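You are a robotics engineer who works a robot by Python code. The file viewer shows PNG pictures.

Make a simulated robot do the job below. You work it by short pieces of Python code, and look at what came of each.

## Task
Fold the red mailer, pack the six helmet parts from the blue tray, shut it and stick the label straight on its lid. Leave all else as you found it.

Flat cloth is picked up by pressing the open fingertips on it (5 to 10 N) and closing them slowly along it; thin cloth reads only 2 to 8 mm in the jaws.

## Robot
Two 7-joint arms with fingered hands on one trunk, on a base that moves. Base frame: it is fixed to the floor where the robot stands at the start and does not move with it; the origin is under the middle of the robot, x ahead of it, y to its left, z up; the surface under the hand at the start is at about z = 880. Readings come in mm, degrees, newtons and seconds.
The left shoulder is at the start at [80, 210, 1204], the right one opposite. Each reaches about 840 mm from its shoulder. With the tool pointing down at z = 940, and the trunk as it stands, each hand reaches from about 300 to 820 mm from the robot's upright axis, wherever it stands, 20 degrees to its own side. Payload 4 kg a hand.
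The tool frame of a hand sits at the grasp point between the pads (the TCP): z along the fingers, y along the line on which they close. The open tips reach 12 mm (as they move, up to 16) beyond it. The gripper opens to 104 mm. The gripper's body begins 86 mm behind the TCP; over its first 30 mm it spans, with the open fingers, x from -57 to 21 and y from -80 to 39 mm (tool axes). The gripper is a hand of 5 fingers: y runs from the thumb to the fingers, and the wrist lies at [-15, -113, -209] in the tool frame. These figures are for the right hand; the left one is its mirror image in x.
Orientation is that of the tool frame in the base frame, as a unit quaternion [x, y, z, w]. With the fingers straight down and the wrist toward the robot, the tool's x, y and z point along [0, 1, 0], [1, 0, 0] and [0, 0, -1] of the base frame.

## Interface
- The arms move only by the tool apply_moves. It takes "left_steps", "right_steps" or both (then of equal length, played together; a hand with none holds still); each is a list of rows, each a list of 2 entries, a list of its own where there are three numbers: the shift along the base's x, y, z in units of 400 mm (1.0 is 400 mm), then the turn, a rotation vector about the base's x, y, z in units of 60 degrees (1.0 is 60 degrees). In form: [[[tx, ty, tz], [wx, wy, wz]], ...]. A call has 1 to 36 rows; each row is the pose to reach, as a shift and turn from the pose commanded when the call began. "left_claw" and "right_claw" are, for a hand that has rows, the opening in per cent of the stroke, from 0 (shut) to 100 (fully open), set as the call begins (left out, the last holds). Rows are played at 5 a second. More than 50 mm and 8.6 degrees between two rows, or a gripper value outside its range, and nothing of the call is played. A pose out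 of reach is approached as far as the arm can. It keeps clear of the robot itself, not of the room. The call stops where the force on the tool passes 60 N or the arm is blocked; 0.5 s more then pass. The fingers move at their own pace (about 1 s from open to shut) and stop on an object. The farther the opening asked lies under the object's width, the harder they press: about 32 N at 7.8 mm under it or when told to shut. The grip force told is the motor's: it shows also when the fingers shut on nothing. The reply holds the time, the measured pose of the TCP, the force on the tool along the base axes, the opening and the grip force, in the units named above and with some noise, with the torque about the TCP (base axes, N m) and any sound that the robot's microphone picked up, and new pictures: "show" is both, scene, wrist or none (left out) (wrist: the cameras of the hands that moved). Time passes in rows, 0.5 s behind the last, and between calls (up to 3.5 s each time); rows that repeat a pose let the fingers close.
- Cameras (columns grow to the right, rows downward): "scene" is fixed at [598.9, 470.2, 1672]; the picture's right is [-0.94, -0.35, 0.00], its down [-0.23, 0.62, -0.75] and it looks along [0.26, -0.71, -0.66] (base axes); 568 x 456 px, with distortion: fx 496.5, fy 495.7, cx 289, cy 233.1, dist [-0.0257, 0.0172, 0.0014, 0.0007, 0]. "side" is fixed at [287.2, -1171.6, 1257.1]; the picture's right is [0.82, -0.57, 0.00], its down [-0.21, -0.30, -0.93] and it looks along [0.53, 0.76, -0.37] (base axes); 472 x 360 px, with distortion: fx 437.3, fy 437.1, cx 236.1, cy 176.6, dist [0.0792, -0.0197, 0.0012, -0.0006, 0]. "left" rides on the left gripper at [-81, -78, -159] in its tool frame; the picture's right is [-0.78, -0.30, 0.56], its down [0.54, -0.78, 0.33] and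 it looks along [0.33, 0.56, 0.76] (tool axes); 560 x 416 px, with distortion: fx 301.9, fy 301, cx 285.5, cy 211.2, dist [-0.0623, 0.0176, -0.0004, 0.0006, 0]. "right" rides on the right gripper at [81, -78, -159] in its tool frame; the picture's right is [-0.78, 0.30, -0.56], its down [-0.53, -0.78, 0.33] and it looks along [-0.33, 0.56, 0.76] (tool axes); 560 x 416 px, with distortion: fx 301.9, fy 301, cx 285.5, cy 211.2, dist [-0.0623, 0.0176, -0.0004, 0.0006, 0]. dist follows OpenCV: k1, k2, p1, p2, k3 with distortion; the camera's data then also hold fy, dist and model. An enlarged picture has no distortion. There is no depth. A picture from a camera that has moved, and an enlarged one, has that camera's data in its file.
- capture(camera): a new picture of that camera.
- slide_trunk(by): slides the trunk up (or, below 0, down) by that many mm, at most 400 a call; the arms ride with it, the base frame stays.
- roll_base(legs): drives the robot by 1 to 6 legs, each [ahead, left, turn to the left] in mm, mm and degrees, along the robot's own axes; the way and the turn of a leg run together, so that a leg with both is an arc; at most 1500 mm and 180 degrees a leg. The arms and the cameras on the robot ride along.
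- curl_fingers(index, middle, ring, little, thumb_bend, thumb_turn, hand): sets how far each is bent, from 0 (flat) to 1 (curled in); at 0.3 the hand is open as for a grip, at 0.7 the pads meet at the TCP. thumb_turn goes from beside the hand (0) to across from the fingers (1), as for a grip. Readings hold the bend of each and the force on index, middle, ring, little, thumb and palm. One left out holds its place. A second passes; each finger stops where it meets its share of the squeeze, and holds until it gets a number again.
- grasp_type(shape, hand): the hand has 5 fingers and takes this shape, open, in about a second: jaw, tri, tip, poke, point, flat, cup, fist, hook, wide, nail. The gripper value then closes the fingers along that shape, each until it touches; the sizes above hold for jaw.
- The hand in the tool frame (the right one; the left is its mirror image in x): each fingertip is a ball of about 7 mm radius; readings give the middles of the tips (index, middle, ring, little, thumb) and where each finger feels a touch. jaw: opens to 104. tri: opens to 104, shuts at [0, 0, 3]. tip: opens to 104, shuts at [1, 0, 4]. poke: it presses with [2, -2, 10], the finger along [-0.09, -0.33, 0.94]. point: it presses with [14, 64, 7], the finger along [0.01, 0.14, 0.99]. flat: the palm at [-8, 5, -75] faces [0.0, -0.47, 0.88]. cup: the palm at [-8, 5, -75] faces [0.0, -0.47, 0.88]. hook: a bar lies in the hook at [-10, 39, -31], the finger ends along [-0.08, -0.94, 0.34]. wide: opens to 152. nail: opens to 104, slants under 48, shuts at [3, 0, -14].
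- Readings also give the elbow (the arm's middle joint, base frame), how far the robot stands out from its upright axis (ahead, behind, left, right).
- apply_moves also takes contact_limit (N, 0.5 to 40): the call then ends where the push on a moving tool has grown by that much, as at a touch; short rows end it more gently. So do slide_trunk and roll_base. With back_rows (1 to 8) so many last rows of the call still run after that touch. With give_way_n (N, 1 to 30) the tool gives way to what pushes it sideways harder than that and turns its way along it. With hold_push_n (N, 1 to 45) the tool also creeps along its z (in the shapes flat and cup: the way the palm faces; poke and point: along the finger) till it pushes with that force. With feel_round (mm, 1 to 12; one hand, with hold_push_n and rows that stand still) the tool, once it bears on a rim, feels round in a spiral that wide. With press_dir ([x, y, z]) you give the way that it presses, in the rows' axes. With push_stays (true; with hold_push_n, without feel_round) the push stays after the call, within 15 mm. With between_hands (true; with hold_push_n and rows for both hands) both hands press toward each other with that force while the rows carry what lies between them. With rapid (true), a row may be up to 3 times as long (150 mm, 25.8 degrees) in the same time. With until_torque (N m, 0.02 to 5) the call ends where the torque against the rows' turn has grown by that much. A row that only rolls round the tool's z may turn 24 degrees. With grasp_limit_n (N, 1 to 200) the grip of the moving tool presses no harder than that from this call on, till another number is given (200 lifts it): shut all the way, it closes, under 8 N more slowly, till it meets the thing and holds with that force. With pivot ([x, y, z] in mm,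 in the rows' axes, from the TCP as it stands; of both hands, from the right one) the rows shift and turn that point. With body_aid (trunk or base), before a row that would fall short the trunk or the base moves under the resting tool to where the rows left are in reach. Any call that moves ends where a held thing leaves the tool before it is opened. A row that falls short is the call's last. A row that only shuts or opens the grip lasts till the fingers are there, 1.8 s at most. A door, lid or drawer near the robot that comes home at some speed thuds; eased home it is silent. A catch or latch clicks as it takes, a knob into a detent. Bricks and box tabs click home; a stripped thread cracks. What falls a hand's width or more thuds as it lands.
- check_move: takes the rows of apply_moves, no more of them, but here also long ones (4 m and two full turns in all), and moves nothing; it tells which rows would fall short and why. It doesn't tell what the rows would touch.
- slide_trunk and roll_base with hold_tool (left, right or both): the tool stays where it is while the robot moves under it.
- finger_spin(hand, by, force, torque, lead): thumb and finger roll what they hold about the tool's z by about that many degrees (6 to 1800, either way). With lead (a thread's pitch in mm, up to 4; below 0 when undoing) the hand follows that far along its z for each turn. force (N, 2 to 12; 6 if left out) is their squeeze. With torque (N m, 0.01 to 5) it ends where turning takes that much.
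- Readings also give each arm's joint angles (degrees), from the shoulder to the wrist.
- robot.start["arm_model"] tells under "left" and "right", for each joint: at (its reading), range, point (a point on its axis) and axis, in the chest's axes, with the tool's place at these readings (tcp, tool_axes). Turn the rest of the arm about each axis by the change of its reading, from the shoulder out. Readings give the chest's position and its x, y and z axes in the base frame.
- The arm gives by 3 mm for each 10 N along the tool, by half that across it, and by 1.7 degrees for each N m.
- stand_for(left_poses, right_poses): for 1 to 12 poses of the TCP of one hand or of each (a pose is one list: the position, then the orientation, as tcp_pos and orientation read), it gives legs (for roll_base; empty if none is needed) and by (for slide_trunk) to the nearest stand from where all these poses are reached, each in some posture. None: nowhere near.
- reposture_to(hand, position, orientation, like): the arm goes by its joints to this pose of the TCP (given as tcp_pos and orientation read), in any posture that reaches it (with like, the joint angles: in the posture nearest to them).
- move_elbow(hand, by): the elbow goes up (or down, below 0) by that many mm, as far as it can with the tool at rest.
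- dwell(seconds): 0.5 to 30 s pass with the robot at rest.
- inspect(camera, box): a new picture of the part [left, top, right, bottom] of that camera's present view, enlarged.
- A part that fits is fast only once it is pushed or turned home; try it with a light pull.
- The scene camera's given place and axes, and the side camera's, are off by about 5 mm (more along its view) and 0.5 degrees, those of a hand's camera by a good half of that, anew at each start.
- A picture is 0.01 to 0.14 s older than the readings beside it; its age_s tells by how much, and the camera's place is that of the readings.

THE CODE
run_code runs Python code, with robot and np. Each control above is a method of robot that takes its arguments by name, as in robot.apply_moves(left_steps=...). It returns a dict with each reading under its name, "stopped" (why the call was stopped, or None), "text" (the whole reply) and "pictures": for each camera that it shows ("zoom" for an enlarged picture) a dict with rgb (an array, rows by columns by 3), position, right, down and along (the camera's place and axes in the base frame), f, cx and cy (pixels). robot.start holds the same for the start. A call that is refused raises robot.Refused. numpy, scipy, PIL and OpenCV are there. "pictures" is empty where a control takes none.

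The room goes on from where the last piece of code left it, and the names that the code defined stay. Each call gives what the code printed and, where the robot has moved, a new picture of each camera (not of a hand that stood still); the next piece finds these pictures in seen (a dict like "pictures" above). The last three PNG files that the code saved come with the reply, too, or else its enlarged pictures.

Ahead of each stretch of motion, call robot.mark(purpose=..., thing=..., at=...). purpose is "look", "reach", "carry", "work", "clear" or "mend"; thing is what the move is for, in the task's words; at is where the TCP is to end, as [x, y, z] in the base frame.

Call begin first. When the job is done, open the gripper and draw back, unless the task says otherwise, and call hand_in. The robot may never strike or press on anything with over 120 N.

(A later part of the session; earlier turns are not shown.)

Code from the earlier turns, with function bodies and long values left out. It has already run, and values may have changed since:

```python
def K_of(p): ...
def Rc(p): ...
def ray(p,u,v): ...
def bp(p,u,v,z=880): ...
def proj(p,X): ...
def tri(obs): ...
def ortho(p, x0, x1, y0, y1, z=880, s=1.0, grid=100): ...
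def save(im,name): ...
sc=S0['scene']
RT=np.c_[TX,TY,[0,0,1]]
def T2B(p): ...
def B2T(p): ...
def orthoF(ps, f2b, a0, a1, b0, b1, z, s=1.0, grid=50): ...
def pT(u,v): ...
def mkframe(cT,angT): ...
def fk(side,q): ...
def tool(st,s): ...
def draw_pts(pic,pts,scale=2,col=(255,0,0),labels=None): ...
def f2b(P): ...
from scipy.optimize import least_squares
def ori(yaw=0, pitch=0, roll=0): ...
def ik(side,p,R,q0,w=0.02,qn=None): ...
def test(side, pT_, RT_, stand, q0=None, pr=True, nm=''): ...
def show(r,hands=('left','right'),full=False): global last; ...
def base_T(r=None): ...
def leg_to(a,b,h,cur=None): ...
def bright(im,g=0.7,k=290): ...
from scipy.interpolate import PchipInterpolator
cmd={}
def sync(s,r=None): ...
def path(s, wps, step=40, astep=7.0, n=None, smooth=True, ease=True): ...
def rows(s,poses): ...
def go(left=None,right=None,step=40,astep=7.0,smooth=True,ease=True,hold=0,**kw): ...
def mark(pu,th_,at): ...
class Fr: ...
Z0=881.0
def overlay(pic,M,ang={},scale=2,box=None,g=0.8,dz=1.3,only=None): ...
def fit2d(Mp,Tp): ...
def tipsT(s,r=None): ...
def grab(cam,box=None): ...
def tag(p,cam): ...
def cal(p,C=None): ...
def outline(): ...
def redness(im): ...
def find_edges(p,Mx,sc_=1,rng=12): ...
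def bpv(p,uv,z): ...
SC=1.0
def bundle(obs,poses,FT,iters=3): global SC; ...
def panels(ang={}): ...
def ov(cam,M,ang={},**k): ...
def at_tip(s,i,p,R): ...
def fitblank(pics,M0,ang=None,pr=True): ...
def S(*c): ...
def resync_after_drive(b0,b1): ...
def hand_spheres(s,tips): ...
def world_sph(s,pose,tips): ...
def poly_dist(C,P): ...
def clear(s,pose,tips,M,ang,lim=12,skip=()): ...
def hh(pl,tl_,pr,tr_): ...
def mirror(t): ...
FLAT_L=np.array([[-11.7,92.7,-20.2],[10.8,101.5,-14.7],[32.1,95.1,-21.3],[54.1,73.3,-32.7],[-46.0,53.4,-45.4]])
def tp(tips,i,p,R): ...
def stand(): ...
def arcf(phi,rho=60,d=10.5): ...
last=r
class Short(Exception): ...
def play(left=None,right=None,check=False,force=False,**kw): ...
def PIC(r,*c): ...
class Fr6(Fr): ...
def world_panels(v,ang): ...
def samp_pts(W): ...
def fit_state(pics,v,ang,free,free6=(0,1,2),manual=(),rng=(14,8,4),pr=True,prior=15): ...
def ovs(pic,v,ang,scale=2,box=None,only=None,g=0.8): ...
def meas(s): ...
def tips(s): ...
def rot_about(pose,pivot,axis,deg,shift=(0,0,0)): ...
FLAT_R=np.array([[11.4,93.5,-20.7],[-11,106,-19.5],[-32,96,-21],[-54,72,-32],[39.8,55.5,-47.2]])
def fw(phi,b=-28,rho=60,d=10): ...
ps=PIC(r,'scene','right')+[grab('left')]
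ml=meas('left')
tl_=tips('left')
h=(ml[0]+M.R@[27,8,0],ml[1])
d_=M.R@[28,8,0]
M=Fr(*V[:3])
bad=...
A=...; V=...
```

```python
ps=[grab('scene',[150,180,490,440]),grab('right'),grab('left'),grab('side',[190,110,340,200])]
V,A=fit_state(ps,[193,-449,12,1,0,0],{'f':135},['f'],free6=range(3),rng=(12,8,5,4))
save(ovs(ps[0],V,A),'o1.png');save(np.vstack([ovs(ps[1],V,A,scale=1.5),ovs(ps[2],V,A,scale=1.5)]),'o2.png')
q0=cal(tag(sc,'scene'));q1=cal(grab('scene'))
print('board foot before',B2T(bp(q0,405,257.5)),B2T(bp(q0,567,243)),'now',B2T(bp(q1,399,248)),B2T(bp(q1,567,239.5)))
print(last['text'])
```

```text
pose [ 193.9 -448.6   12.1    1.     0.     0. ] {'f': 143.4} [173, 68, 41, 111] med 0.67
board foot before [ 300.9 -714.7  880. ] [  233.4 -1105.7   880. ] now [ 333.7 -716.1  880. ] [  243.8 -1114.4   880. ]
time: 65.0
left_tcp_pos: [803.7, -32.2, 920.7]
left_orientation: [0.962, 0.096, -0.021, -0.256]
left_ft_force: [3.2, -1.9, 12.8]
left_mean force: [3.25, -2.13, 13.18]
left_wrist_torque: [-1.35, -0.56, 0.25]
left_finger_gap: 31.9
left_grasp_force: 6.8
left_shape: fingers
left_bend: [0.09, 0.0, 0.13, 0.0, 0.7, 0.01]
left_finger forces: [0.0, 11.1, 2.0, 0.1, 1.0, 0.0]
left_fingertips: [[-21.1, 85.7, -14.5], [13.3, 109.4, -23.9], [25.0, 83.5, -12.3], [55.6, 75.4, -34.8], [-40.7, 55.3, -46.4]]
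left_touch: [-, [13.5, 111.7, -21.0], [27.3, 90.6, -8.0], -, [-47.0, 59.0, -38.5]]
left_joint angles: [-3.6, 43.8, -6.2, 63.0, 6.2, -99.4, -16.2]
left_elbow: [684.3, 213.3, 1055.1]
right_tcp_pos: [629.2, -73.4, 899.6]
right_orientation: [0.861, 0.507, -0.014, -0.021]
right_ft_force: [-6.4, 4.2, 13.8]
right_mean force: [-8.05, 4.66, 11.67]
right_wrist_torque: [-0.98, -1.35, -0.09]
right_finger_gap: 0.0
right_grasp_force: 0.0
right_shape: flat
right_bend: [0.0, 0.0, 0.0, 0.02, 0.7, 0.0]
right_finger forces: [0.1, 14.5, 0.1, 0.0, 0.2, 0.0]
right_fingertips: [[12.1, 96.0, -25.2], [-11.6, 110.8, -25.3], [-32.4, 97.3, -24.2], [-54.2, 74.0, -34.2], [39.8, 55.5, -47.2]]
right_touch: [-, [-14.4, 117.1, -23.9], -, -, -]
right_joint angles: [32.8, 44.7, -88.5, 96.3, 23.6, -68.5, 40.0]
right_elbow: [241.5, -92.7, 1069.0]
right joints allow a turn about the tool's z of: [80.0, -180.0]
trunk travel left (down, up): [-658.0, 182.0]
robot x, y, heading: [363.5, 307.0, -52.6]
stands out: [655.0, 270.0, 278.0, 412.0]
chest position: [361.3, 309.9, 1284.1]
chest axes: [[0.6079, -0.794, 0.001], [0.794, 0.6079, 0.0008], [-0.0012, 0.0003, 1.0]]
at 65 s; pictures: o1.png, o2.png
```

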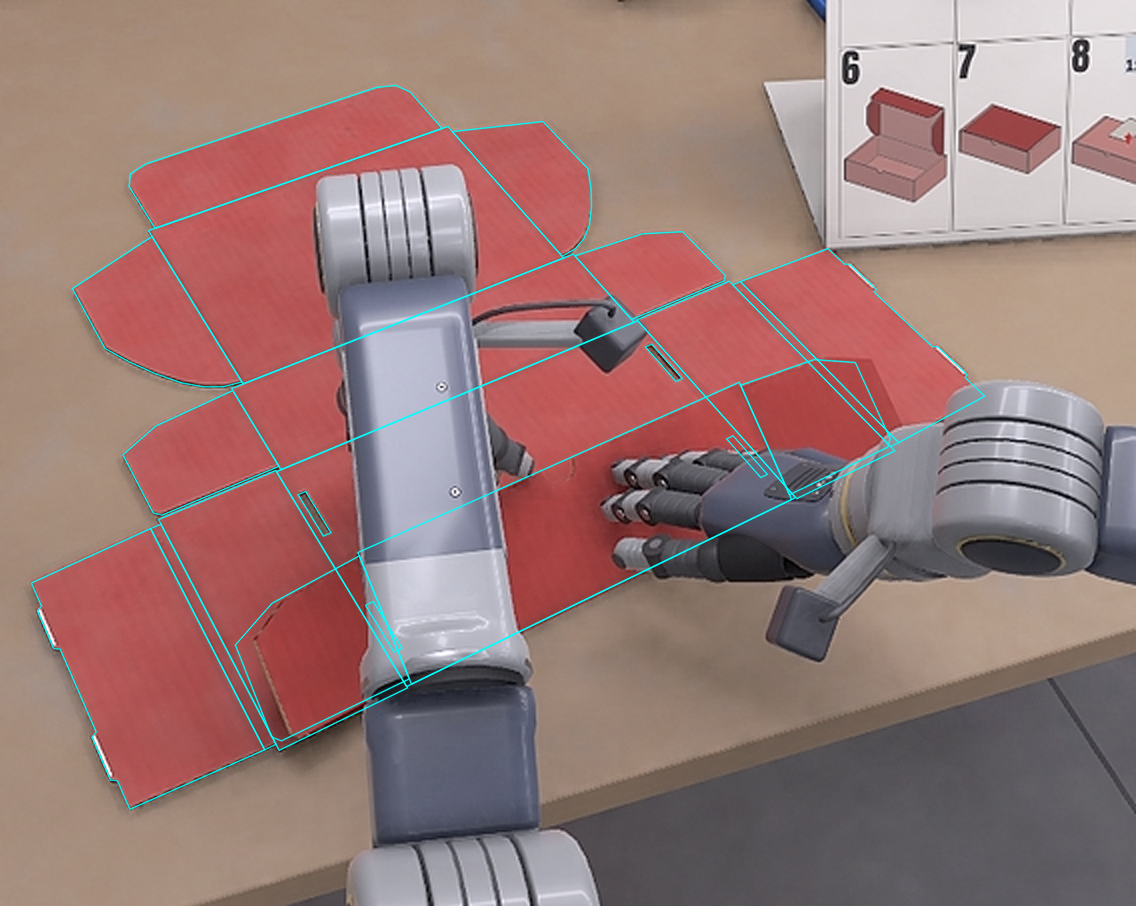

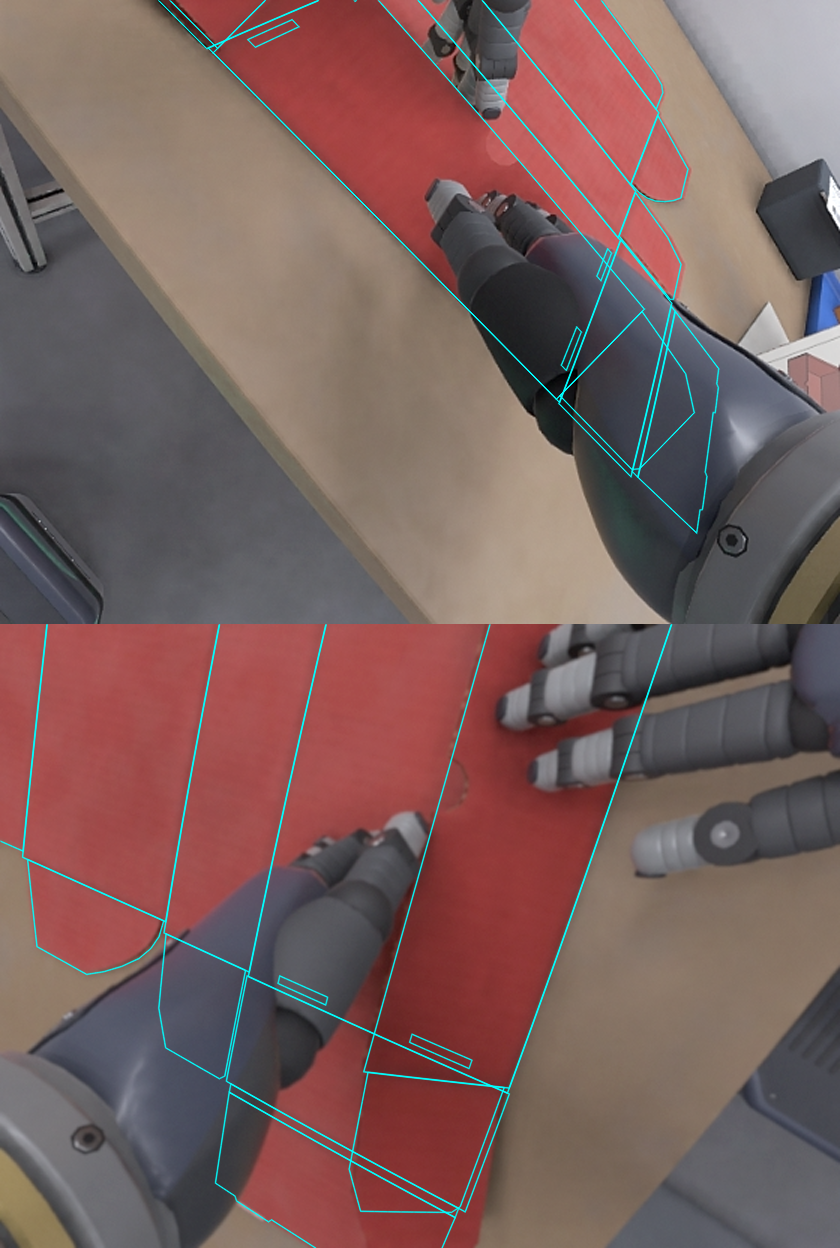

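```python
z1=grab('scene',[215,320,295,410]); z2=grab('scene',[360,255,460,335]); z3=grab('right',[280,50,400,150])
for f_ in (130,143):
    V1,A1=fit_state(ps,V,{'f':f_,'efL':-10,'efR':-10},['f','efL','efR'],free6=range(6),rng=(8,5,4))
```

```text
pose [ 193.1 -448.3   12.     2.7    0.1   -0.1] {'f': 144.2, 'efL': -19.2, 'efR': 15.0} [173, 65, 48, 111] med 0.52
pose [ 193.  -448.3   12.     2.9    0.2   -0.1] {'f': 145.4, 'efL': -177.1, 'efR': -10.0} [165, 65, 48, 111] med 0.53
at 65 s; pictures: 140_zoom.png, 141_zoom.png, 142_zoom.png
```

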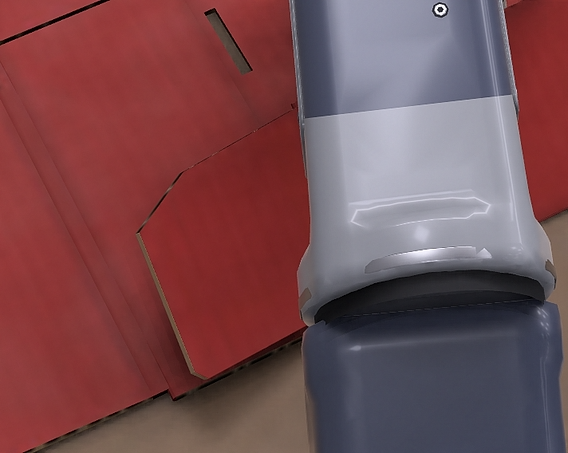

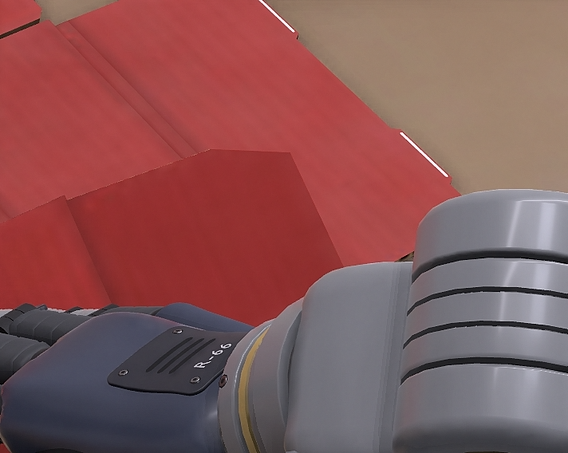

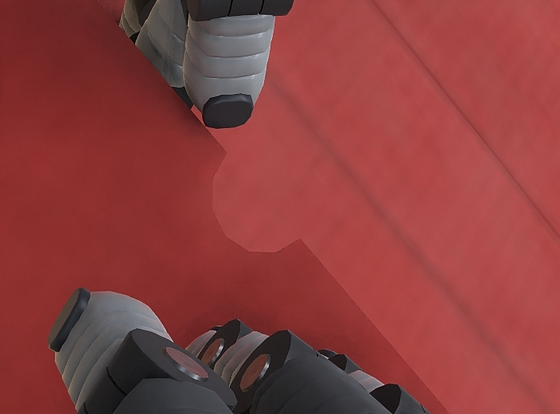

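```python
M=Fr(*V[:3]); Rf=M.ori(14,-6)
w=[fw(135,-36,58,9),fw(110,-36),fw(88,-45),tp(FLAT_R,1,M(-128,-85,932),M.ori(18,-6))]
mark('clear','red mailer front wall',w[-1][0])
r=go(right=w,step=18,hold=1); print(r.get('right_touch')); show(r,['left'])
```

```text
t 66.2 stopped stopped in row 4 (left hand): the held thing left the tool; the commanded pose is now the measured one {}
  right T [  47.4 -532.2  918.8] yaw,pitch,roll [26.2 -7.8  0.3] F [-3.7 -1.3  1.7] gap 0.0 grip 0.1 ff [0.1, 3.7, 0.1, 0.0, 0.0, 0.1] elbow [-153. -849. 1085.] q [ 31.  49. -85.  98.  33. -74.  36.]
  !! stopped in row 4 (left hand): the held thing left the tool; the commanded pose is now the measured one
[None, [-13.1, 106.1, -9.2], None, None, None]
t 66.2 stopped stopped in row 4 (left hand): the held thing left the tool; the commanded pose is now the measured one {}
  left T [ 128.4 -362.5  921.9] yaw,pitch,roll [-26.2 -28.5   0.7] F [ 1.1 -0.4  3.2] gap 32.6 grip 1.7 ff [0.0, 3.7, 0.1, 0.1, 0.0, 0.1] elbow [-148. -303. 1047.] q [ -4.  43.  -6.  65.   6. -99. -16.]
at 66 s; pictures: scene, right, left, side
```

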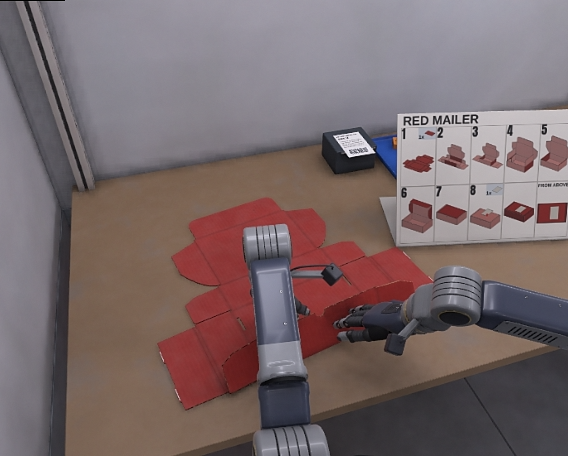

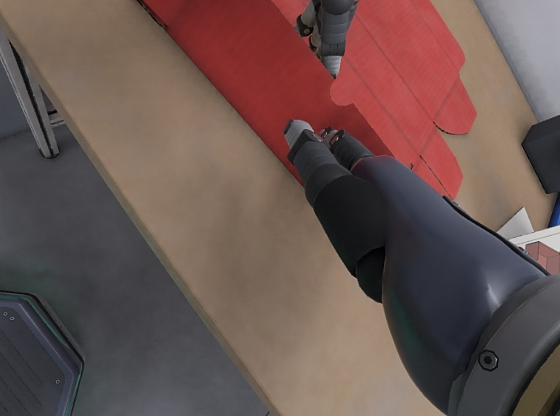

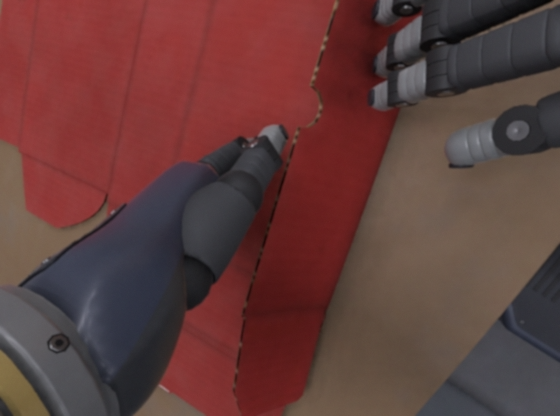

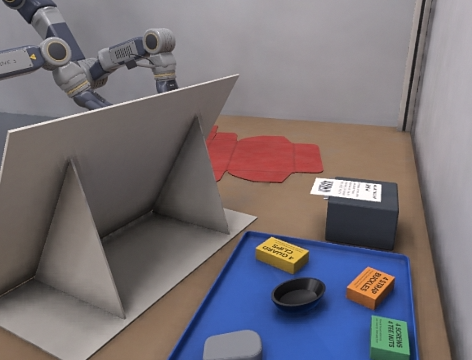

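```python
cmd['right']=meas('right'); cmd['left']=meas('left')
M=Fr(200,-447,13); Rf=M.ori(14,-6)
w=[fw(105,-38),fw(85,-45),tp(FLAT_R,1,M(-130,-85,932),M.ori(18,-6))]
r=go(right=w,step=22,hold=1); print(r.get('right_touch')); show(r,['left'])
ps=[grab('scene',[150,180,490,440]),grab('right'),grab('left')]
V,A=fit_state(ps,[200,-447,13,1,0,0],{'f':78},['f'],free6=range(3),rng=(12,8,5,4))
save(ovs(ps[0],V,A),'o1.png');save(np.vstack([ovs(ps[1],V,A,scale=1.5),ovs(ps[2],V,A,scale=1.5)]),'o2.png')
```

```text
t 68.8 stopped None {}
  right T [  -5.1 -606.5  925.2] yaw,pitch,roll [30.9 -5.9 -0.1] F [-0.2  0.7  0.4] gap 0.0 grip 0.1 ff [0.0, 0.1, 0.0, 0.1, 0.0, 0.1] elbow [-234. -916. 1082.] q [ 58.  47. -98. 114.  34. -72.  25.]
None
t 68.8 stopped None {}
  left T [ 128.  -362.8  922.4] yaw,pitch,roll [-26.3 -28.7   0.6] F [1.1 0.9 4.3] gap 32.6 grip 2.2 ff [0.0, 4.1, 0.0, 0.0, 0.1, 0.0] elbow [-143. -304. 1052.] q [ -4.  43.  -6.  64.   6. -99. -16.]
pose [ 205.3 -446.6   11.6    1.     0.     0. ] {'f': 280.0} [168, 60, 71] med 0.38
at 69 s; pictures: scene, right, side, o1.png, o2.png
```

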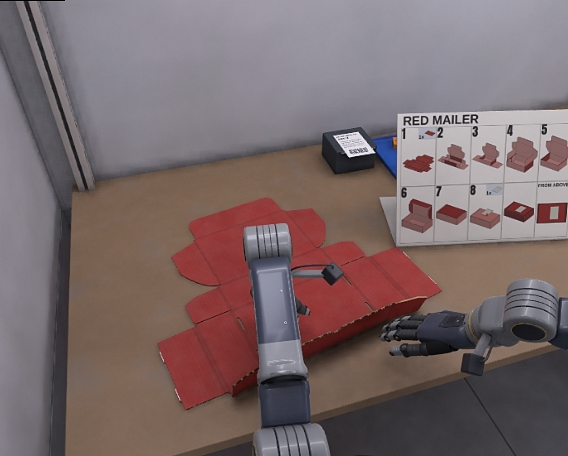

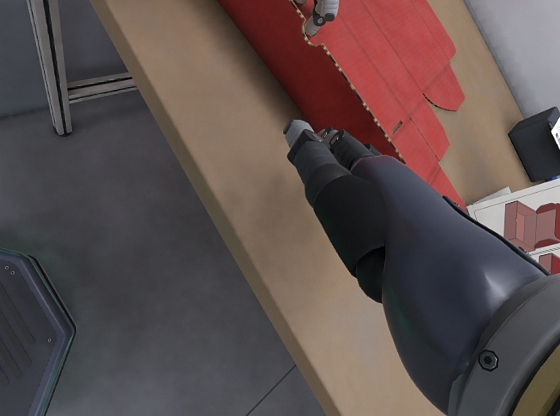

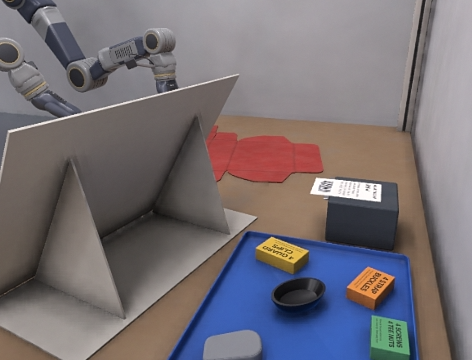

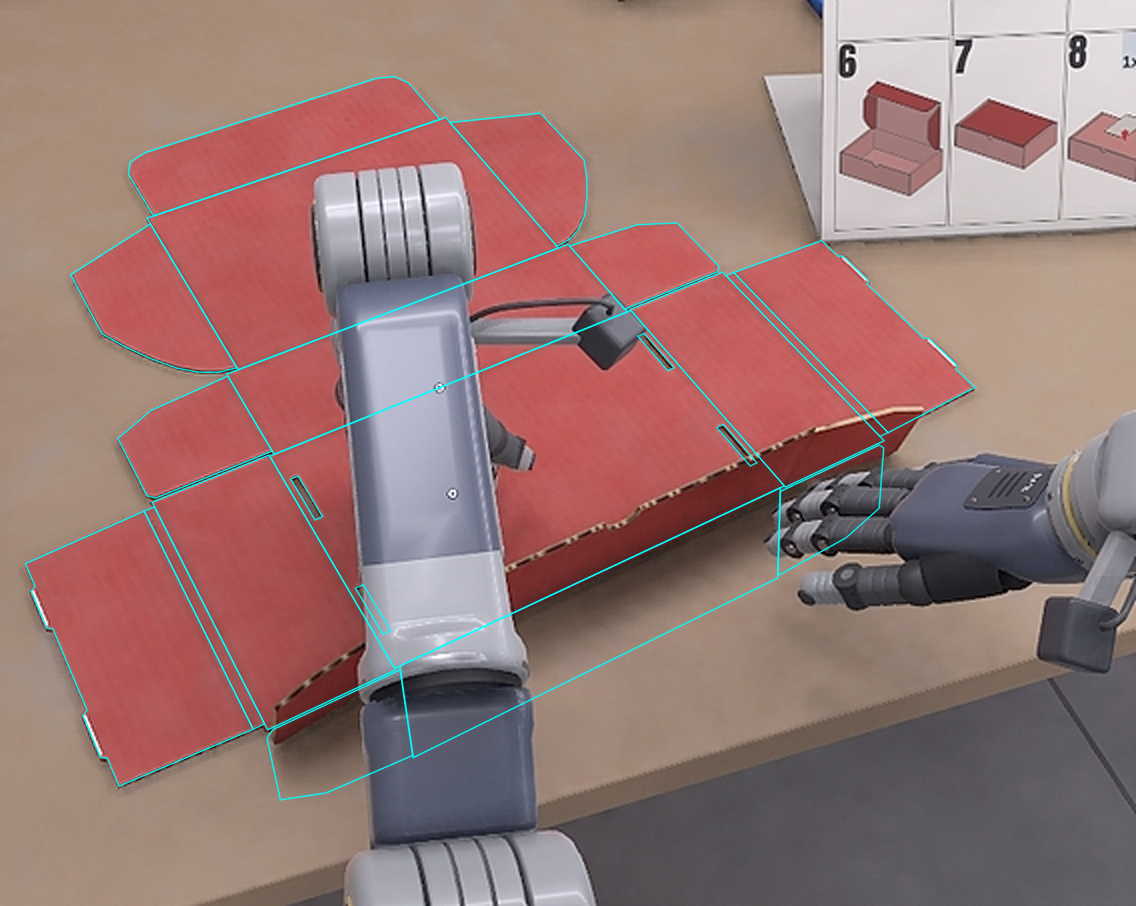

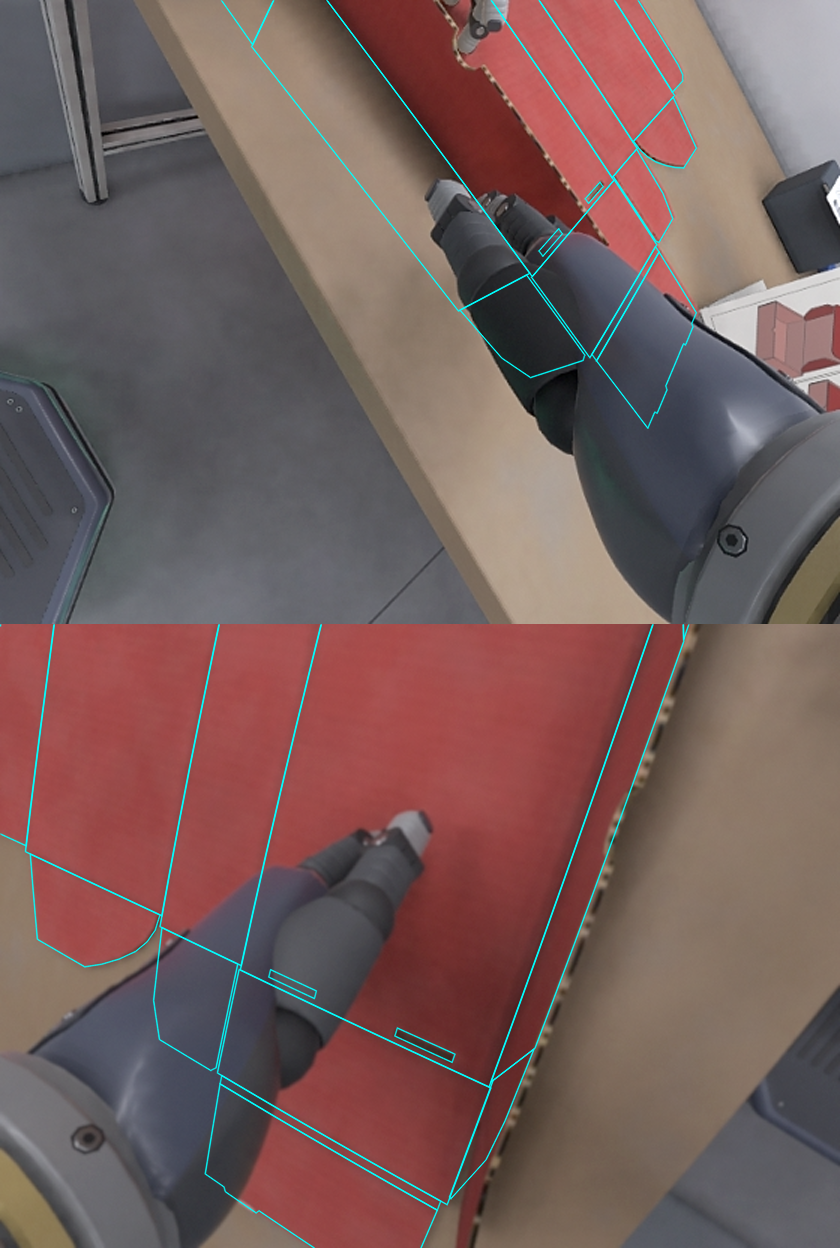

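```python
import inspect as _i
_ls=least_squares
def least_squares(f,x0,**k):
    if k.get('loss')=='cauchy' and 'bounds' not in k:
        x0=np.array(x0,float); k['bounds']=(x0-12,x0+12)
    return _ls(f,x0,**k)
def edge_angle(pic,uvs,V,A,key,panel,e,lo,hi):
    q=cal(pic); best=[]
    for a in np.arange(lo,hi,0.5):
        P=world_panels(V,{**A,key:a})[panel]; s=proj(q,T2B(np.linspace(P[e],P[(e+1)%len(P)],200)))
        best.append((np.mean([np.linalg.norm(s-u,axis=1).min() for u in uvs]),a))
    return min(best)
V[3]=0.5
print(edge_angle(ps[1],[(323,45),(398,158)],V,{},'f','f',2,50,120),edge_angle(ps[0],[(280,272),(385,226)],V,{},'f','f',2,50,120))
print(B2T(bp(cal(ps[0]),411,120)))
```

```text
(np.float64(1.5789205443010057), np.float64(77.0)) (np.float64(0.9670537330264646), np.float64(75.5))
[ 340.6 -712.9  880. ]
at 69 s; pictures: none, as the robot has not moved
```

```python
A={'f':76}; M=Fr(*V[:3]); print(V)
JAW_R=np.array([[6,58.4,2.9],[-11,59.1,3.7],[-28.3,59.1,-0.1],[-42.9,56.7,-18.5],[0.9,-59.3,1.7]])
def jaw(s,gap):
    u=np.clip(gap/104,0,1); sh=np.array([[6,7,4],[-11,7,4],[-27,8,0],[-42,10,-12],[0,-8,3.]])
    t=sh*(1-u)+JAW_R*u; t[:,2]+=4*4*u*(1-u); return t if s=='right' else mirror(t)
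st2=(-515,-505,0,1284)
M2=Fr(160,-458,90)
g=lambda Mx:(Mx(-96.5,-15,932),Mx.ori(0,14))
for nm,Mx in (('now',M),('mid',Fr(150,-445,45)),('end',M2)): test('right',*g(Mx),st2,q0=[20,40,-30,80,20,-70,0],nm=nm)
test('right',*tp(FLAT_R,1,M2(-25,20,889),M2.ori(-25,-28)),st2,q0=[20,40,-30,80,20,-70,-40],nm='hold')
test('left',*tp(FLAT_L,1,M2(262,200,858),ori(0,-4)),st2,nm='wing')
test('left',*tp(FLAT_L,1,M2(0,270,858),ori(-15,-4)),st2,nm='flap')
test('left',M2(0,128,925),ori(0,0),st2,nm='pinch side')
print(clear('right',g(M),jaw('right',45),M,A))
```

```text
[ 205.3 -446.6   11.6    0.5    0.     0. ]
now right err 0 0 [ -5.  38. -35.  69.  -4. -55.  32.] elbow [-267. -712. 1037.] wrist [ -41. -527. 1108.]
mid right err 0 0 [ 12.  36. -34.  70.  43. -55. -29.] elbow [-280. -758. 1032.] wrist [ -11. -648. 1108.]
end right err 23 7 [  -0.   73.   -0.    2.   53.  -73. -103.] elbow [-157. -713. 1177.] wrist [ 138. -711. 1118.]
hold right err 0 0 [ -7.  63. -27.  31.  31. -85. -45.] elbow [-178. -692. 1134.] wrist [  99. -580. 1160.]
wing left err 0 0 [ 19. -10.   7. 110.  16. -71. -27.] elbow [-502. -320.  992.] wrist [-241. -192. 1067.]
flap left err 0 0 [ -6. -23. -23. 117. -16. -64.  13.] elbow [-569. -272. 1014.] wrist [-303. -402. 1067.]
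pinch side left err 0 0 [-12.  27. -14.  85. -10. -78.  26.] elbow [-322. -314. 1008.] wrist [ -81. -443. 1134.]
[]
at 69 s; pictures: none, as the robot has not moved
```

```python
mark('reach','red mailer front wall',g(M)[0])
r=robot.grasp_type(shape='jaw',hand='right'); last=r
sync('left');sync('right')
pL,RL=cmd['left']; pg,Rg=g(M); up=-Rg[:,2]
Lw=[(pL+[0,0,45],RL),(pL+[-25,55,95],ori(-15,-20)),(np.array([20,-215,1020]),ori(0,-10))]
Rw=[(cmd['right'][0]+[5,5,45],None),(pg+up*62+[-25,-40,0],Rg),(pg+up*48,Rg)]
Lp=path('left',Lw,n=9);Rp=path('right',Rw,n=9)
for a_,b_ in zip(Lp,Rp): print(clear('left',a_,tips('left'),M,A,lim=8),clear('right',b_,jaw('right',70),M,A,lim=8),hh(a_,tips('left'),b_,jaw('right',70)))
play(left=Lp,right=Rp,check=True)
```

```text
[] [] cam/palm 159
[] [] cam/palm 156
[] [] cam/palm 167
[] [] cam/cam 179
[] [] cam/cam 163
[] [] cam/cam 142
[] [] cam/cam 124
[] [] cam/cam 112
[] [] cam/cam 109
9 rows: every row is in reach
at 70 s; pictures: scene, right, side
```

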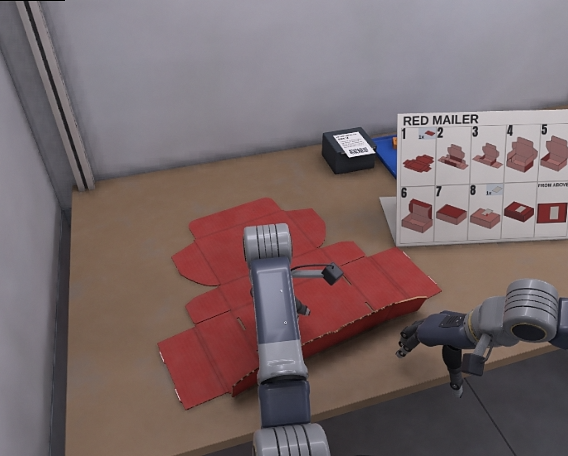

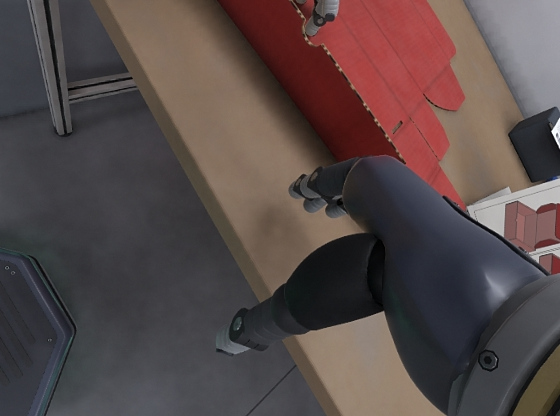

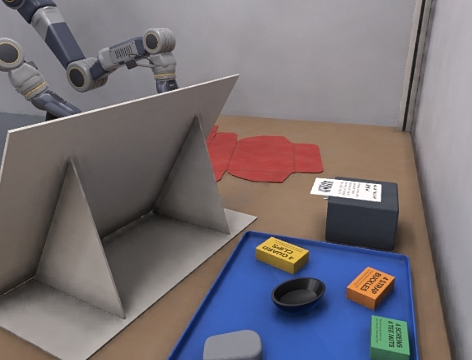

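```python
r=play(left=Lp,right=Rp+[(pg+up*25,Rg),(pg+up*7,Rg),(pg,Rg)],rc=55)
V,A1=fit_state(PIC(r,'scene','right','left'),V,{'f':76,'efL':-4,'efR':-4},[],free6=range(3),rng=(8,5,4))
M=Fr(*V[:3]); print(M.inv(tipsT('right')))
```

```text
off left [-2.6  2.8 -3.3] ang 1.1
t 73.4 stopped None {}
  left T [  17.4 -212.2 1016.7] yaw,pitch,roll [ -0.1 -11.   -0.4] F [ 0.2 -0.   0.6] gap 32.6 grip 0.0 ff [0.1, 0.0, 0.0, 0.1, 0.1, 0.1] elbow [-223. -270. 1006.] q [  14.   26.    6.  113.    7. -114.  -16.]
  right T [ 111.8 -477.1  932.3] yaw,pitch,roll [11.4 13.9 -0.3] F [0.3 1.  0.7] gap 56.8 grip 0.1 ff [0.0, 0.0, 0.1, 0.0, 0.0, 0.0] elbow [-148. -805. 1062.] q [ 20.  44. -84.  92.   0. -68.  62.]
pose [ 205.6 -447.2   11.7    0.5    0.     0. ] {'f': 76.0, 'efL': -4.0, 'efR': -4.0} [150, 102, 57] med 0.58
[[ -61.7   -4.   937.1]
 [ -62.3  -21.6  937.9]
 [ -62.4  -38.3  941. ]
 [ -63.8  -53.3  953.6]
 [-132.8  -10.2  920.4]]
at 73 s; pictures: scene, right, left, side
```

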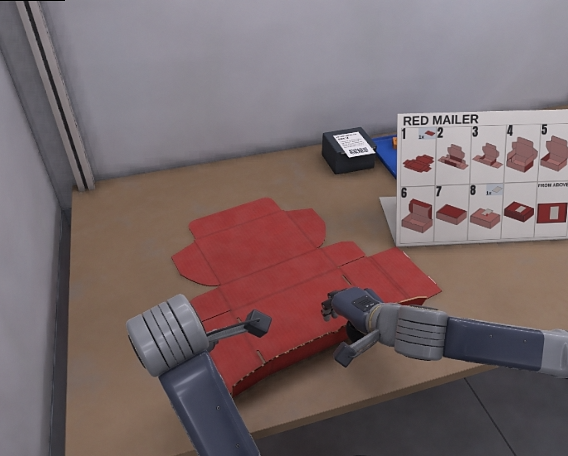

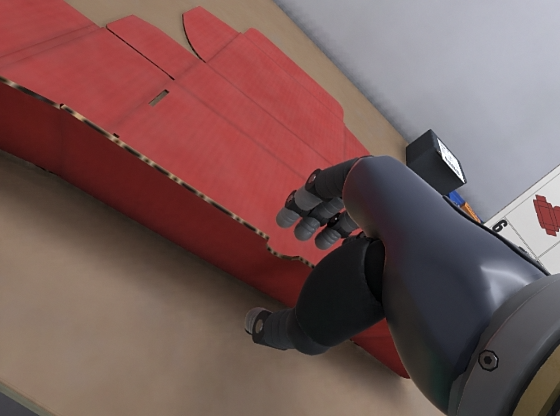

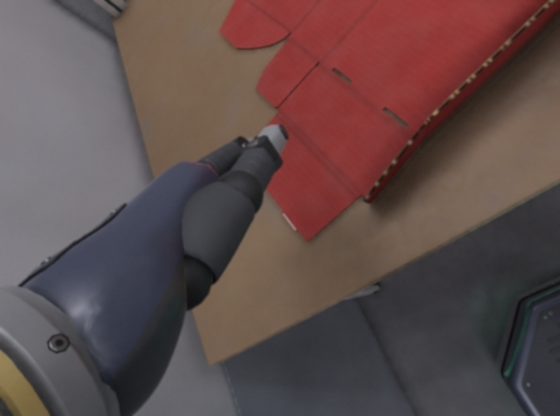

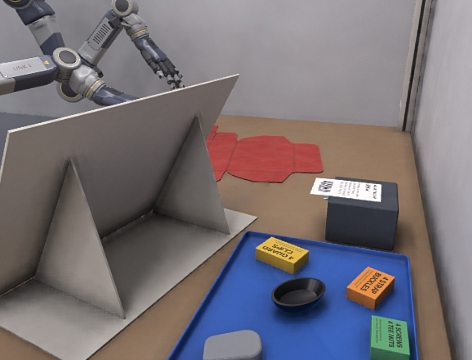

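```python
mark('carry','red mailer',Fr(150,-445,45)(M.inv(pg)))
r=play(right=[cmd['right']],rc=0,grasp_limit_n=25); print(r.get('right_touch'),r['right_fingertips'])
pr_=M.inv(cmd['right'][0]); Rr_=M.R.T@cmd['right'][1]
W=lambda Mx:(Mx(pr_),Mx.R@Rr_)
if r['right_grasp_force']>5:
    r=go(right=[W(Fr(165,-440,13)),W(Fr(150,-440,28)),W(Fr(148,-442,48))],step=22,astep=5)
    V,A1=fit_state(PIC(r,'scene','right')+[grab('left')],[148,-442,46,0.5,0,0],{'f':76,'efL':-4,'efR':-4},[],free6=range(3),rng=(16,10,5,4))
```

```text
t 75.9 stopped None {}
  right T [ 111.9 -477.   931.9] yaw,pitch,roll [11.5 13.9 -0.2] F [-0.   0.9  0.7] gap 0.0 grip 25.1 ff [9.7, 4.0, 2.7, 0.9, 17.2, 0.0] elbow [-148. -805. 1062.] q [ 20.  44. -84.  92.   0. -68.  62.]
[[7.2, -1.3, 3.9], [-11.5, -0.8, 4.3], [-27.7, -2.1, 0.4], [-42.5, -2.4, -11.3], [0.5, -4.1, 1.8]] [[7.0, 3.6, 4.2], [-11.9, 4.3, 3.2], [-29.0, 3.5, 0.4], [-42.5, 3.4, -12.0], [-0.7, -8.9, 3.5]]
t 78.7 stopped None {}
  right T [  92.1 -522.1  931.3] yaw,pitch,roll [47.8 14.1 -0. ] F [-1.2  0.6  2.1] gap 0.0 grip 25.0 ff [18.9, 3.5, 0.0, 0.0, 22.0, 0.0] elbow [-145. -910. 1164.] q [  42.   65. -106.   94.   45.  -28.   23.]
pose [ 136.6 -422.7   46.9    0.5    0.     0. ] {'f': 76.0, 'efL': -4.0, 'efR': -4.0} [17, 12, 10] med 1.36
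at 79 s; pictures: scene, right, side
```

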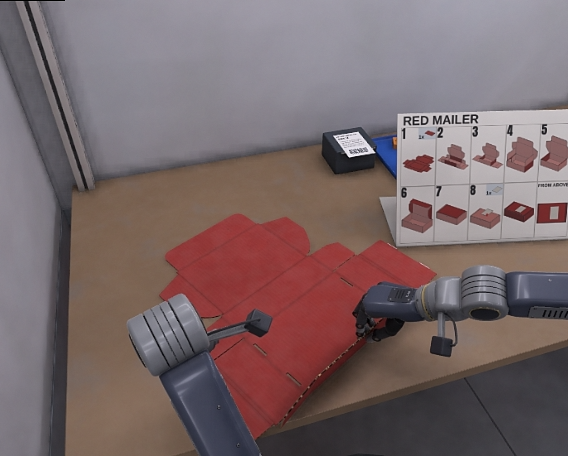

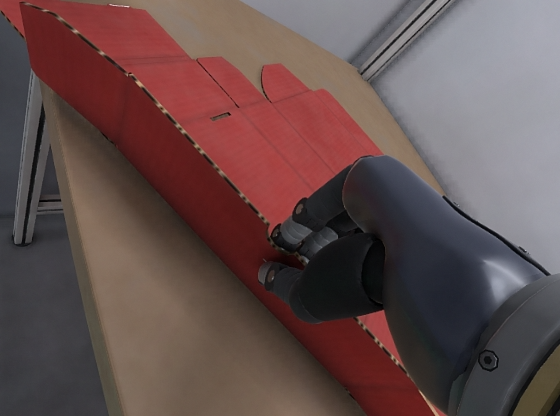

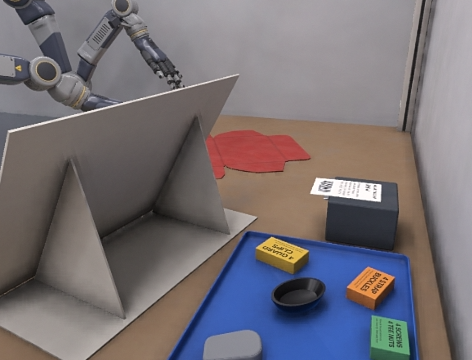

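```python
ps=[grab('scene'),grab('right'),grab('left')]
q=cal(ps[0])
Mx=fit2d(np.array([(298,-187.5),(79,-288),(298,187.5),(143,-209)])*SC,[B2T(bp(q,u,v,882.6)) for u,v in [(286,217),(383,240),(160,294),(344,243)]])
V,A1=fit_state(ps,[Mx.o[0],Mx.o[1],Mx.ang,0.5,0,0],{'f':76,'efL':-4,'efR':-4},['f'],free6=range(3),rng=(12,8,5,4))
save(ovs(ps[0],V,A1,box=[140,180,500,456],scale=3),'o1.png')
print(last['right_fingertips'],last.get('right_touch'),last['right_wrist_torque'])
```

```text
fit [ 167.4 -470.9] 26.86429629478986 res [6.2 1.  2.3 7.8]
pose [ 171.7 -466.9   27.4    0.5    0.     0. ] {'f': 76.3, 'efL': -4.0, 'efR': -4.0} [127, 99, 93] med 0.56
[[6.2, 6.7, 5.9], [-12.4, 1.3, 1.7], [-25.8, -2.5, -1.9], [-42.5, 0.5, -13.3], [3.3, -7.4, 2.1]] [[8.1, 3.3, 5.6], [-9.5, -2.6, 1.4], None, None, [0.7, -2.6, 2.2]] [0.02, -0.03, -0.12]
at 79 s; pictures: o1.png
```

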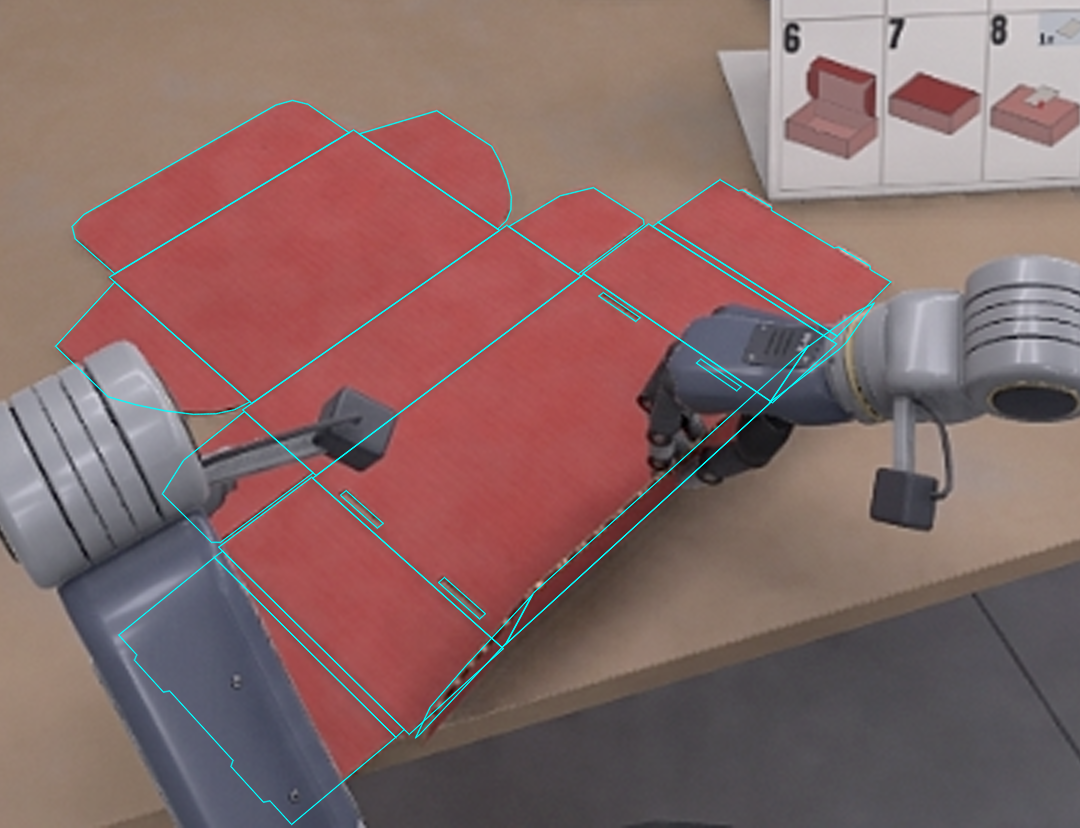

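```python
M=Fr(*V[:3]); A={'f':76,'efL':-4,'efR':-4}
pr_=M.inv(meas('right')[0]); print(pr_)
tl_=tips('left')
def mind(s,pose,tips_,Mx,ang,keys):
    C,r_,n=world_sph(s,pose,tips_); Cm=Mx.inv(C)-[0,0,Z0]; P=panels(ang)
    D=np.array([poly_dist(Cm,P[k])-r_-1.5 for k in keys]); i=np.unravel_index(D.argmin(),D.shape); return D.min(),keys[i[0]],n[i[1]]
def lpush(Mx,yaw,gap=0,b=140,z=930,pit=-14):
    a=-50
    for _ in range(12):
        x=tp(tl_,1,Mx(a,b,z),ori(yaw,pit)); d=mind('left',x,tl_,Mx,A,['f','efL']); a-=0.8*(d[0]-gap)
    return x,d,a
seq=[(M,-70,48),(Fr(156,-450,35),-66,48),(Fr(148,-444,52),-58,56),(Fr(150,-446,70),-50,71),(Fr(160,-456,89),-42,87)]
Lw=[];Rw=[]
for Mx,yl,yr in seq:
    x,d,a=lpush(Mx,yl); y=(Mx(pr_),ori(yr,14)); Lw.append(x);Rw.append(y)
    print(d,round(a),x[0],hh(x,tl_,y,tips('right')),clear('left',x,tl_,Mx,A,lim=6))
    test('left',*x,stand(),q0=last['left_joint angles']);test('right',*y,stand(),q0=last['right_joint angles'])
x0=lpush(M,-70,gap=10)[0]
app=[(x0[0]+[0,10,70],x0[1]),x0]
go(left=app+Lw,check=True); go(right=Rw[1:],check=True)
```

```text
[-96.1 -12.3 931.3]
(np.float64(7.822306820060021e-07), 'efL', 'idxT') -60 [   7.  -275.6  938.6] midT/idx 131 ['efL-idxT 0', 'efL-idx 5']
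 left err 0 0 [  16.   22.   -3.   98.   26. -115.  -70.] elbow [-242. -267.  999.] wrist [   1. -215. 1169.]
 right err 0 0 [  41.   66. -106.   94.   46.  -28.   22.] elbow [-143. -912. 1166.] wrist [  -4. -652. 1107.]
(np.float64(9.013733421880943e-07), 'efL', 'idxT') -62 [ -28.2 -279.5  938.6] midT/idx 131 ['efL-idxT 0', 'efL-idx 6']
 left err 0 0 [  24.   16.  -11.  107.   28. -115.  -65.] elbow [-276. -265.  991.] wrist [ -39. -219. 1169.]
 right err 0 0 [  41.   64. -105.   95.   43.  -29.   24.] elbow [-146. -909. 1157.] wrist [ -12. -645. 1107.]
(np.float64(1.2330711776087355e-06), 'efL', 'idxT') -66 [ -68.5 -327.1  938.6] midT/idx 131 ['efL-idxT 0']
 left err 0 0 [   8.    6.   -2.  118.   22. -112.  -53.] elbow [-323. -292.  984.] wrist [ -87. -269. 1169.]
 right err 0 0 [  41.   70. -107.   89.   73.  -22.   -5.] elbow [-134. -914. 1186.] wrist [  21. -669. 1107.]
(np.float64(1.6489850871437284e-06), 'efL', 'idxT') -72 [ -82.4 -392.6  938.6] midT/idx 131 ['efL-idxT 0']
 left err 0 0 [  -1.    2.  -10.  122.   15. -105.  -32.] elbow [-341. -291.  984.] wrist [-109. -337. 1169.]
 right err 0 0 [ 36.  55. -80.  72.  93. -50. -53.] elbow [-152. -875. 1110.] wrist [  91. -697. 1107.]
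(np.float64(2.149398303785688e-06), 'efL', 'idxT') -79 [ -67.  -470.4  938.6] litT/idx 130 ['efL-idxT 0']
 left err 0 0 [ -12.    9.  -17.  115.    8. -101.   -9.] elbow [-304. -295.  985.] wrist [-101. -419. 1169.]
 right err 0 0 [ 20.  60. -64.  43. 102. -70. -81.] elbow [-103. -820. 1127.] wrist [ 177. -714. 1107.]
23 rows: every row is in reach
8 rows: every row is in reach
at 79 s; pictures: scene, side
```

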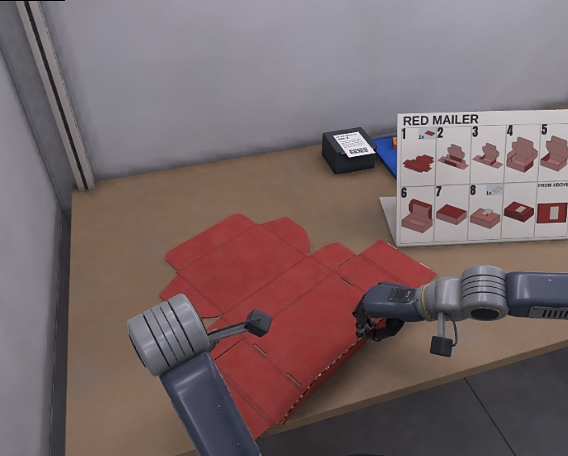

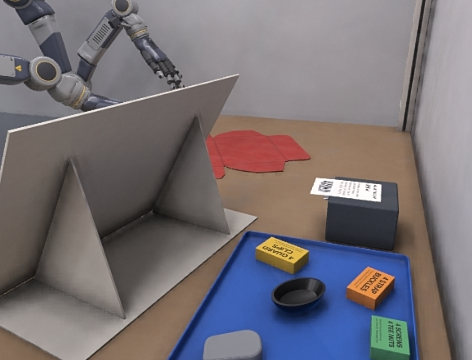

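```python
mark('reach','red mailer front wall',x0[0])
r=go(left=[(x0[0]+[5,20,45],x0[1]),x0])
key=np.array([[m.o[0],m.o[1],m.ang,yl,yr] for m,yl,yr in seq]); tt_=np.array([0,2.5,6,9.5,13])
Lp=[];Rp=[]
for k in PchipInterpolator(tt_,key)(np.arange(1,14)):
    Mx=Fr(*k[:3]); Lp.append(lpush(Mx,k[3],gap=-1)[0]); Rp.append((Mx(pr_),ori(k[4],14)))
mark('carry','red mailer',Rp[-1][0])
r=play(left=Lp,right=Rp)
ps=PIC(r,'scene','right','left')
V,A1=fit_state(ps,[160,-456,87,0.5,0,0],A,[],free6=range(3),rng=(16,10,5,4))
```

```text
off left [-0.2 -4.5  1.7] ang 1.2
t 82.2 stopped None {}
  left T [  16.  -275.4  940.3] yaw,pitch,roll [-70.1 -15.1  -0.2] F [-0.1 -0.9 -0.1] gap 32.6 grip 0.1 ff [0.0, 0.0, 0.0, 0.1, 0.1, 0.1] elbow [-247. -184. 1013.] q [  44.   30.  -42.   96.   43. -107.  -57.]
t 85.4 stopped None {}
  left T [ -66.8 -468.1  939.7] yaw,pitch,roll [-42.1 -15.    0.1] F [0.8 1.2 0.5] gap 32.8 grip 0.7 ff [0.7, 0.0, 0.0, 0.0, 0.1, 0.1] elbow [-270. -241.  994.] q [  25.   17.  -60.  115.   17. -100.    2.]
  right T [ 167.6 -552.9  929.9] yaw,pitch,roll [87.3 14.2  0. ] F [ 1.6 -1.   2. ] gap 0.0 grip 25.4 ff [14.2, 2.4, 6.4, 0.3, 23.5, 0.0] elbow [ -93. -841. 1166.] q [ 24.  67. -85.  45. 122. -63. -84.]
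pose [ 168.2 -453.6   84.1    0.5    0.     0. ] {'f': 76.0, 'efL': -4.0, 'efR': -4.0} [174, 95, 63] med 1.14
at 85 s; pictures: scene, right, left, side
```

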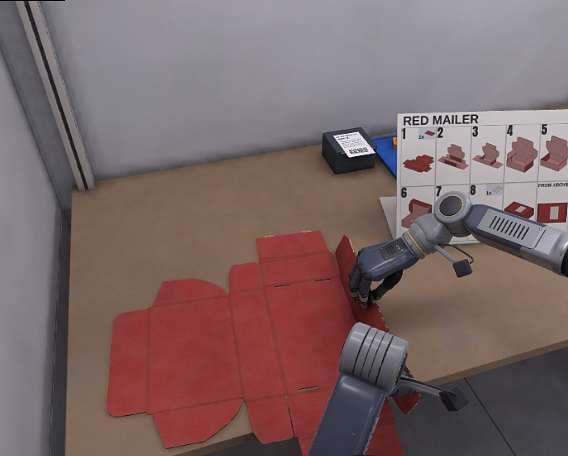

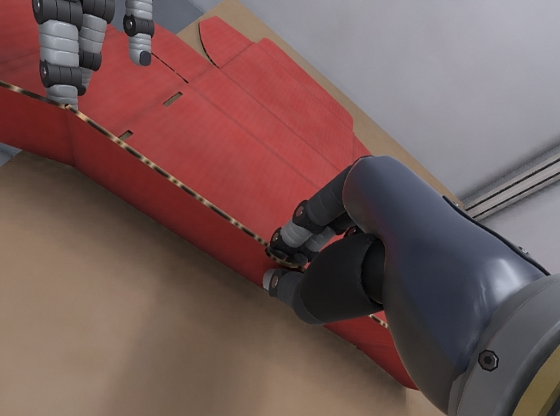

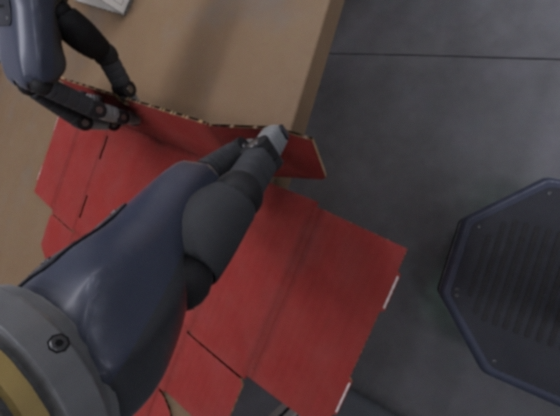

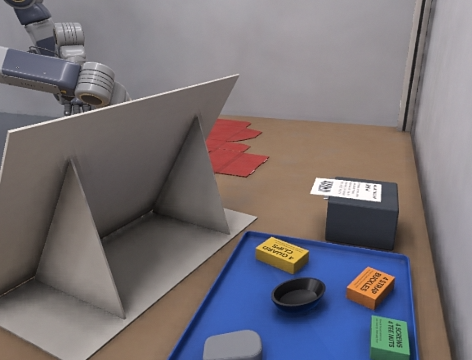

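```python
M=Fr(*V[:3]); M3=Fr(143,-457,88.5)
tr=lambda s,Mx:(Mx(M.inv(cmd[s][0])),Mx.R@M.R.T@cmd[s][1])
mark('carry','red mailer',tr('right',M3)[0])
xl=tr('left',M3); xr=tr('right',M3)
r=go(left=[(xl[0],cmd['left'][1])],right=[(xr[0],cmd['right'][1])],step=12)
ps=PIC(r,'scene','right','left')
V,A1=fit_state(ps,[143,-457,88,0.5,0,0],A,['f','efL'],free6=range(3),rng=(12,8,5,4))
M=Fr(*V[:3]); print(M(234*SC,187.5*SC,0),M(298*SC,187.5*SC,0),M(-84,131,0))
save(ovs(ps[0],V,A1,box=[80,200,450,456],scale=3),'o1.png')
```

```text
t 86.7 stopped None {}
  left T [ -89.2 -490.6  939.5] yaw,pitch,roll [-42.1 -14.7   0.1] F [-0.4  1.7  1.6] gap 32.6 grip 1.1 ff [0.3, 1.6, 0.0, 0.0, 0.1, 0.1] elbow [-274. -251.  992.] q [  21.   16.  -62.  117.   13. -101.    7.]
  right T [ 151.2 -555.4  931.2] yaw,pitch,roll [87.5 14.1  0.1] F [-0.2 -1.5 -0.4] gap 0.0 grip 25.0 ff [10.4, 1.3, 9.0, 1.4, 24.3, 0.0] elbow [-102. -859. 1161.] q [ 27.  66. -86.  51. 120. -61. -82.]
pose [ 143.8 -457.    88.9    0.5    0.     0. ] {'f': 69.3, 'efL': -16.8, 'efR': -4.0} [148, 98, 82] med 0.84
[ -38.  -221.4    0. ] [ -36.8 -157.9    0. ] [  11.2 -538.5    0. ]
at 87 s; pictures: scene, right, left, side, o1.png
```

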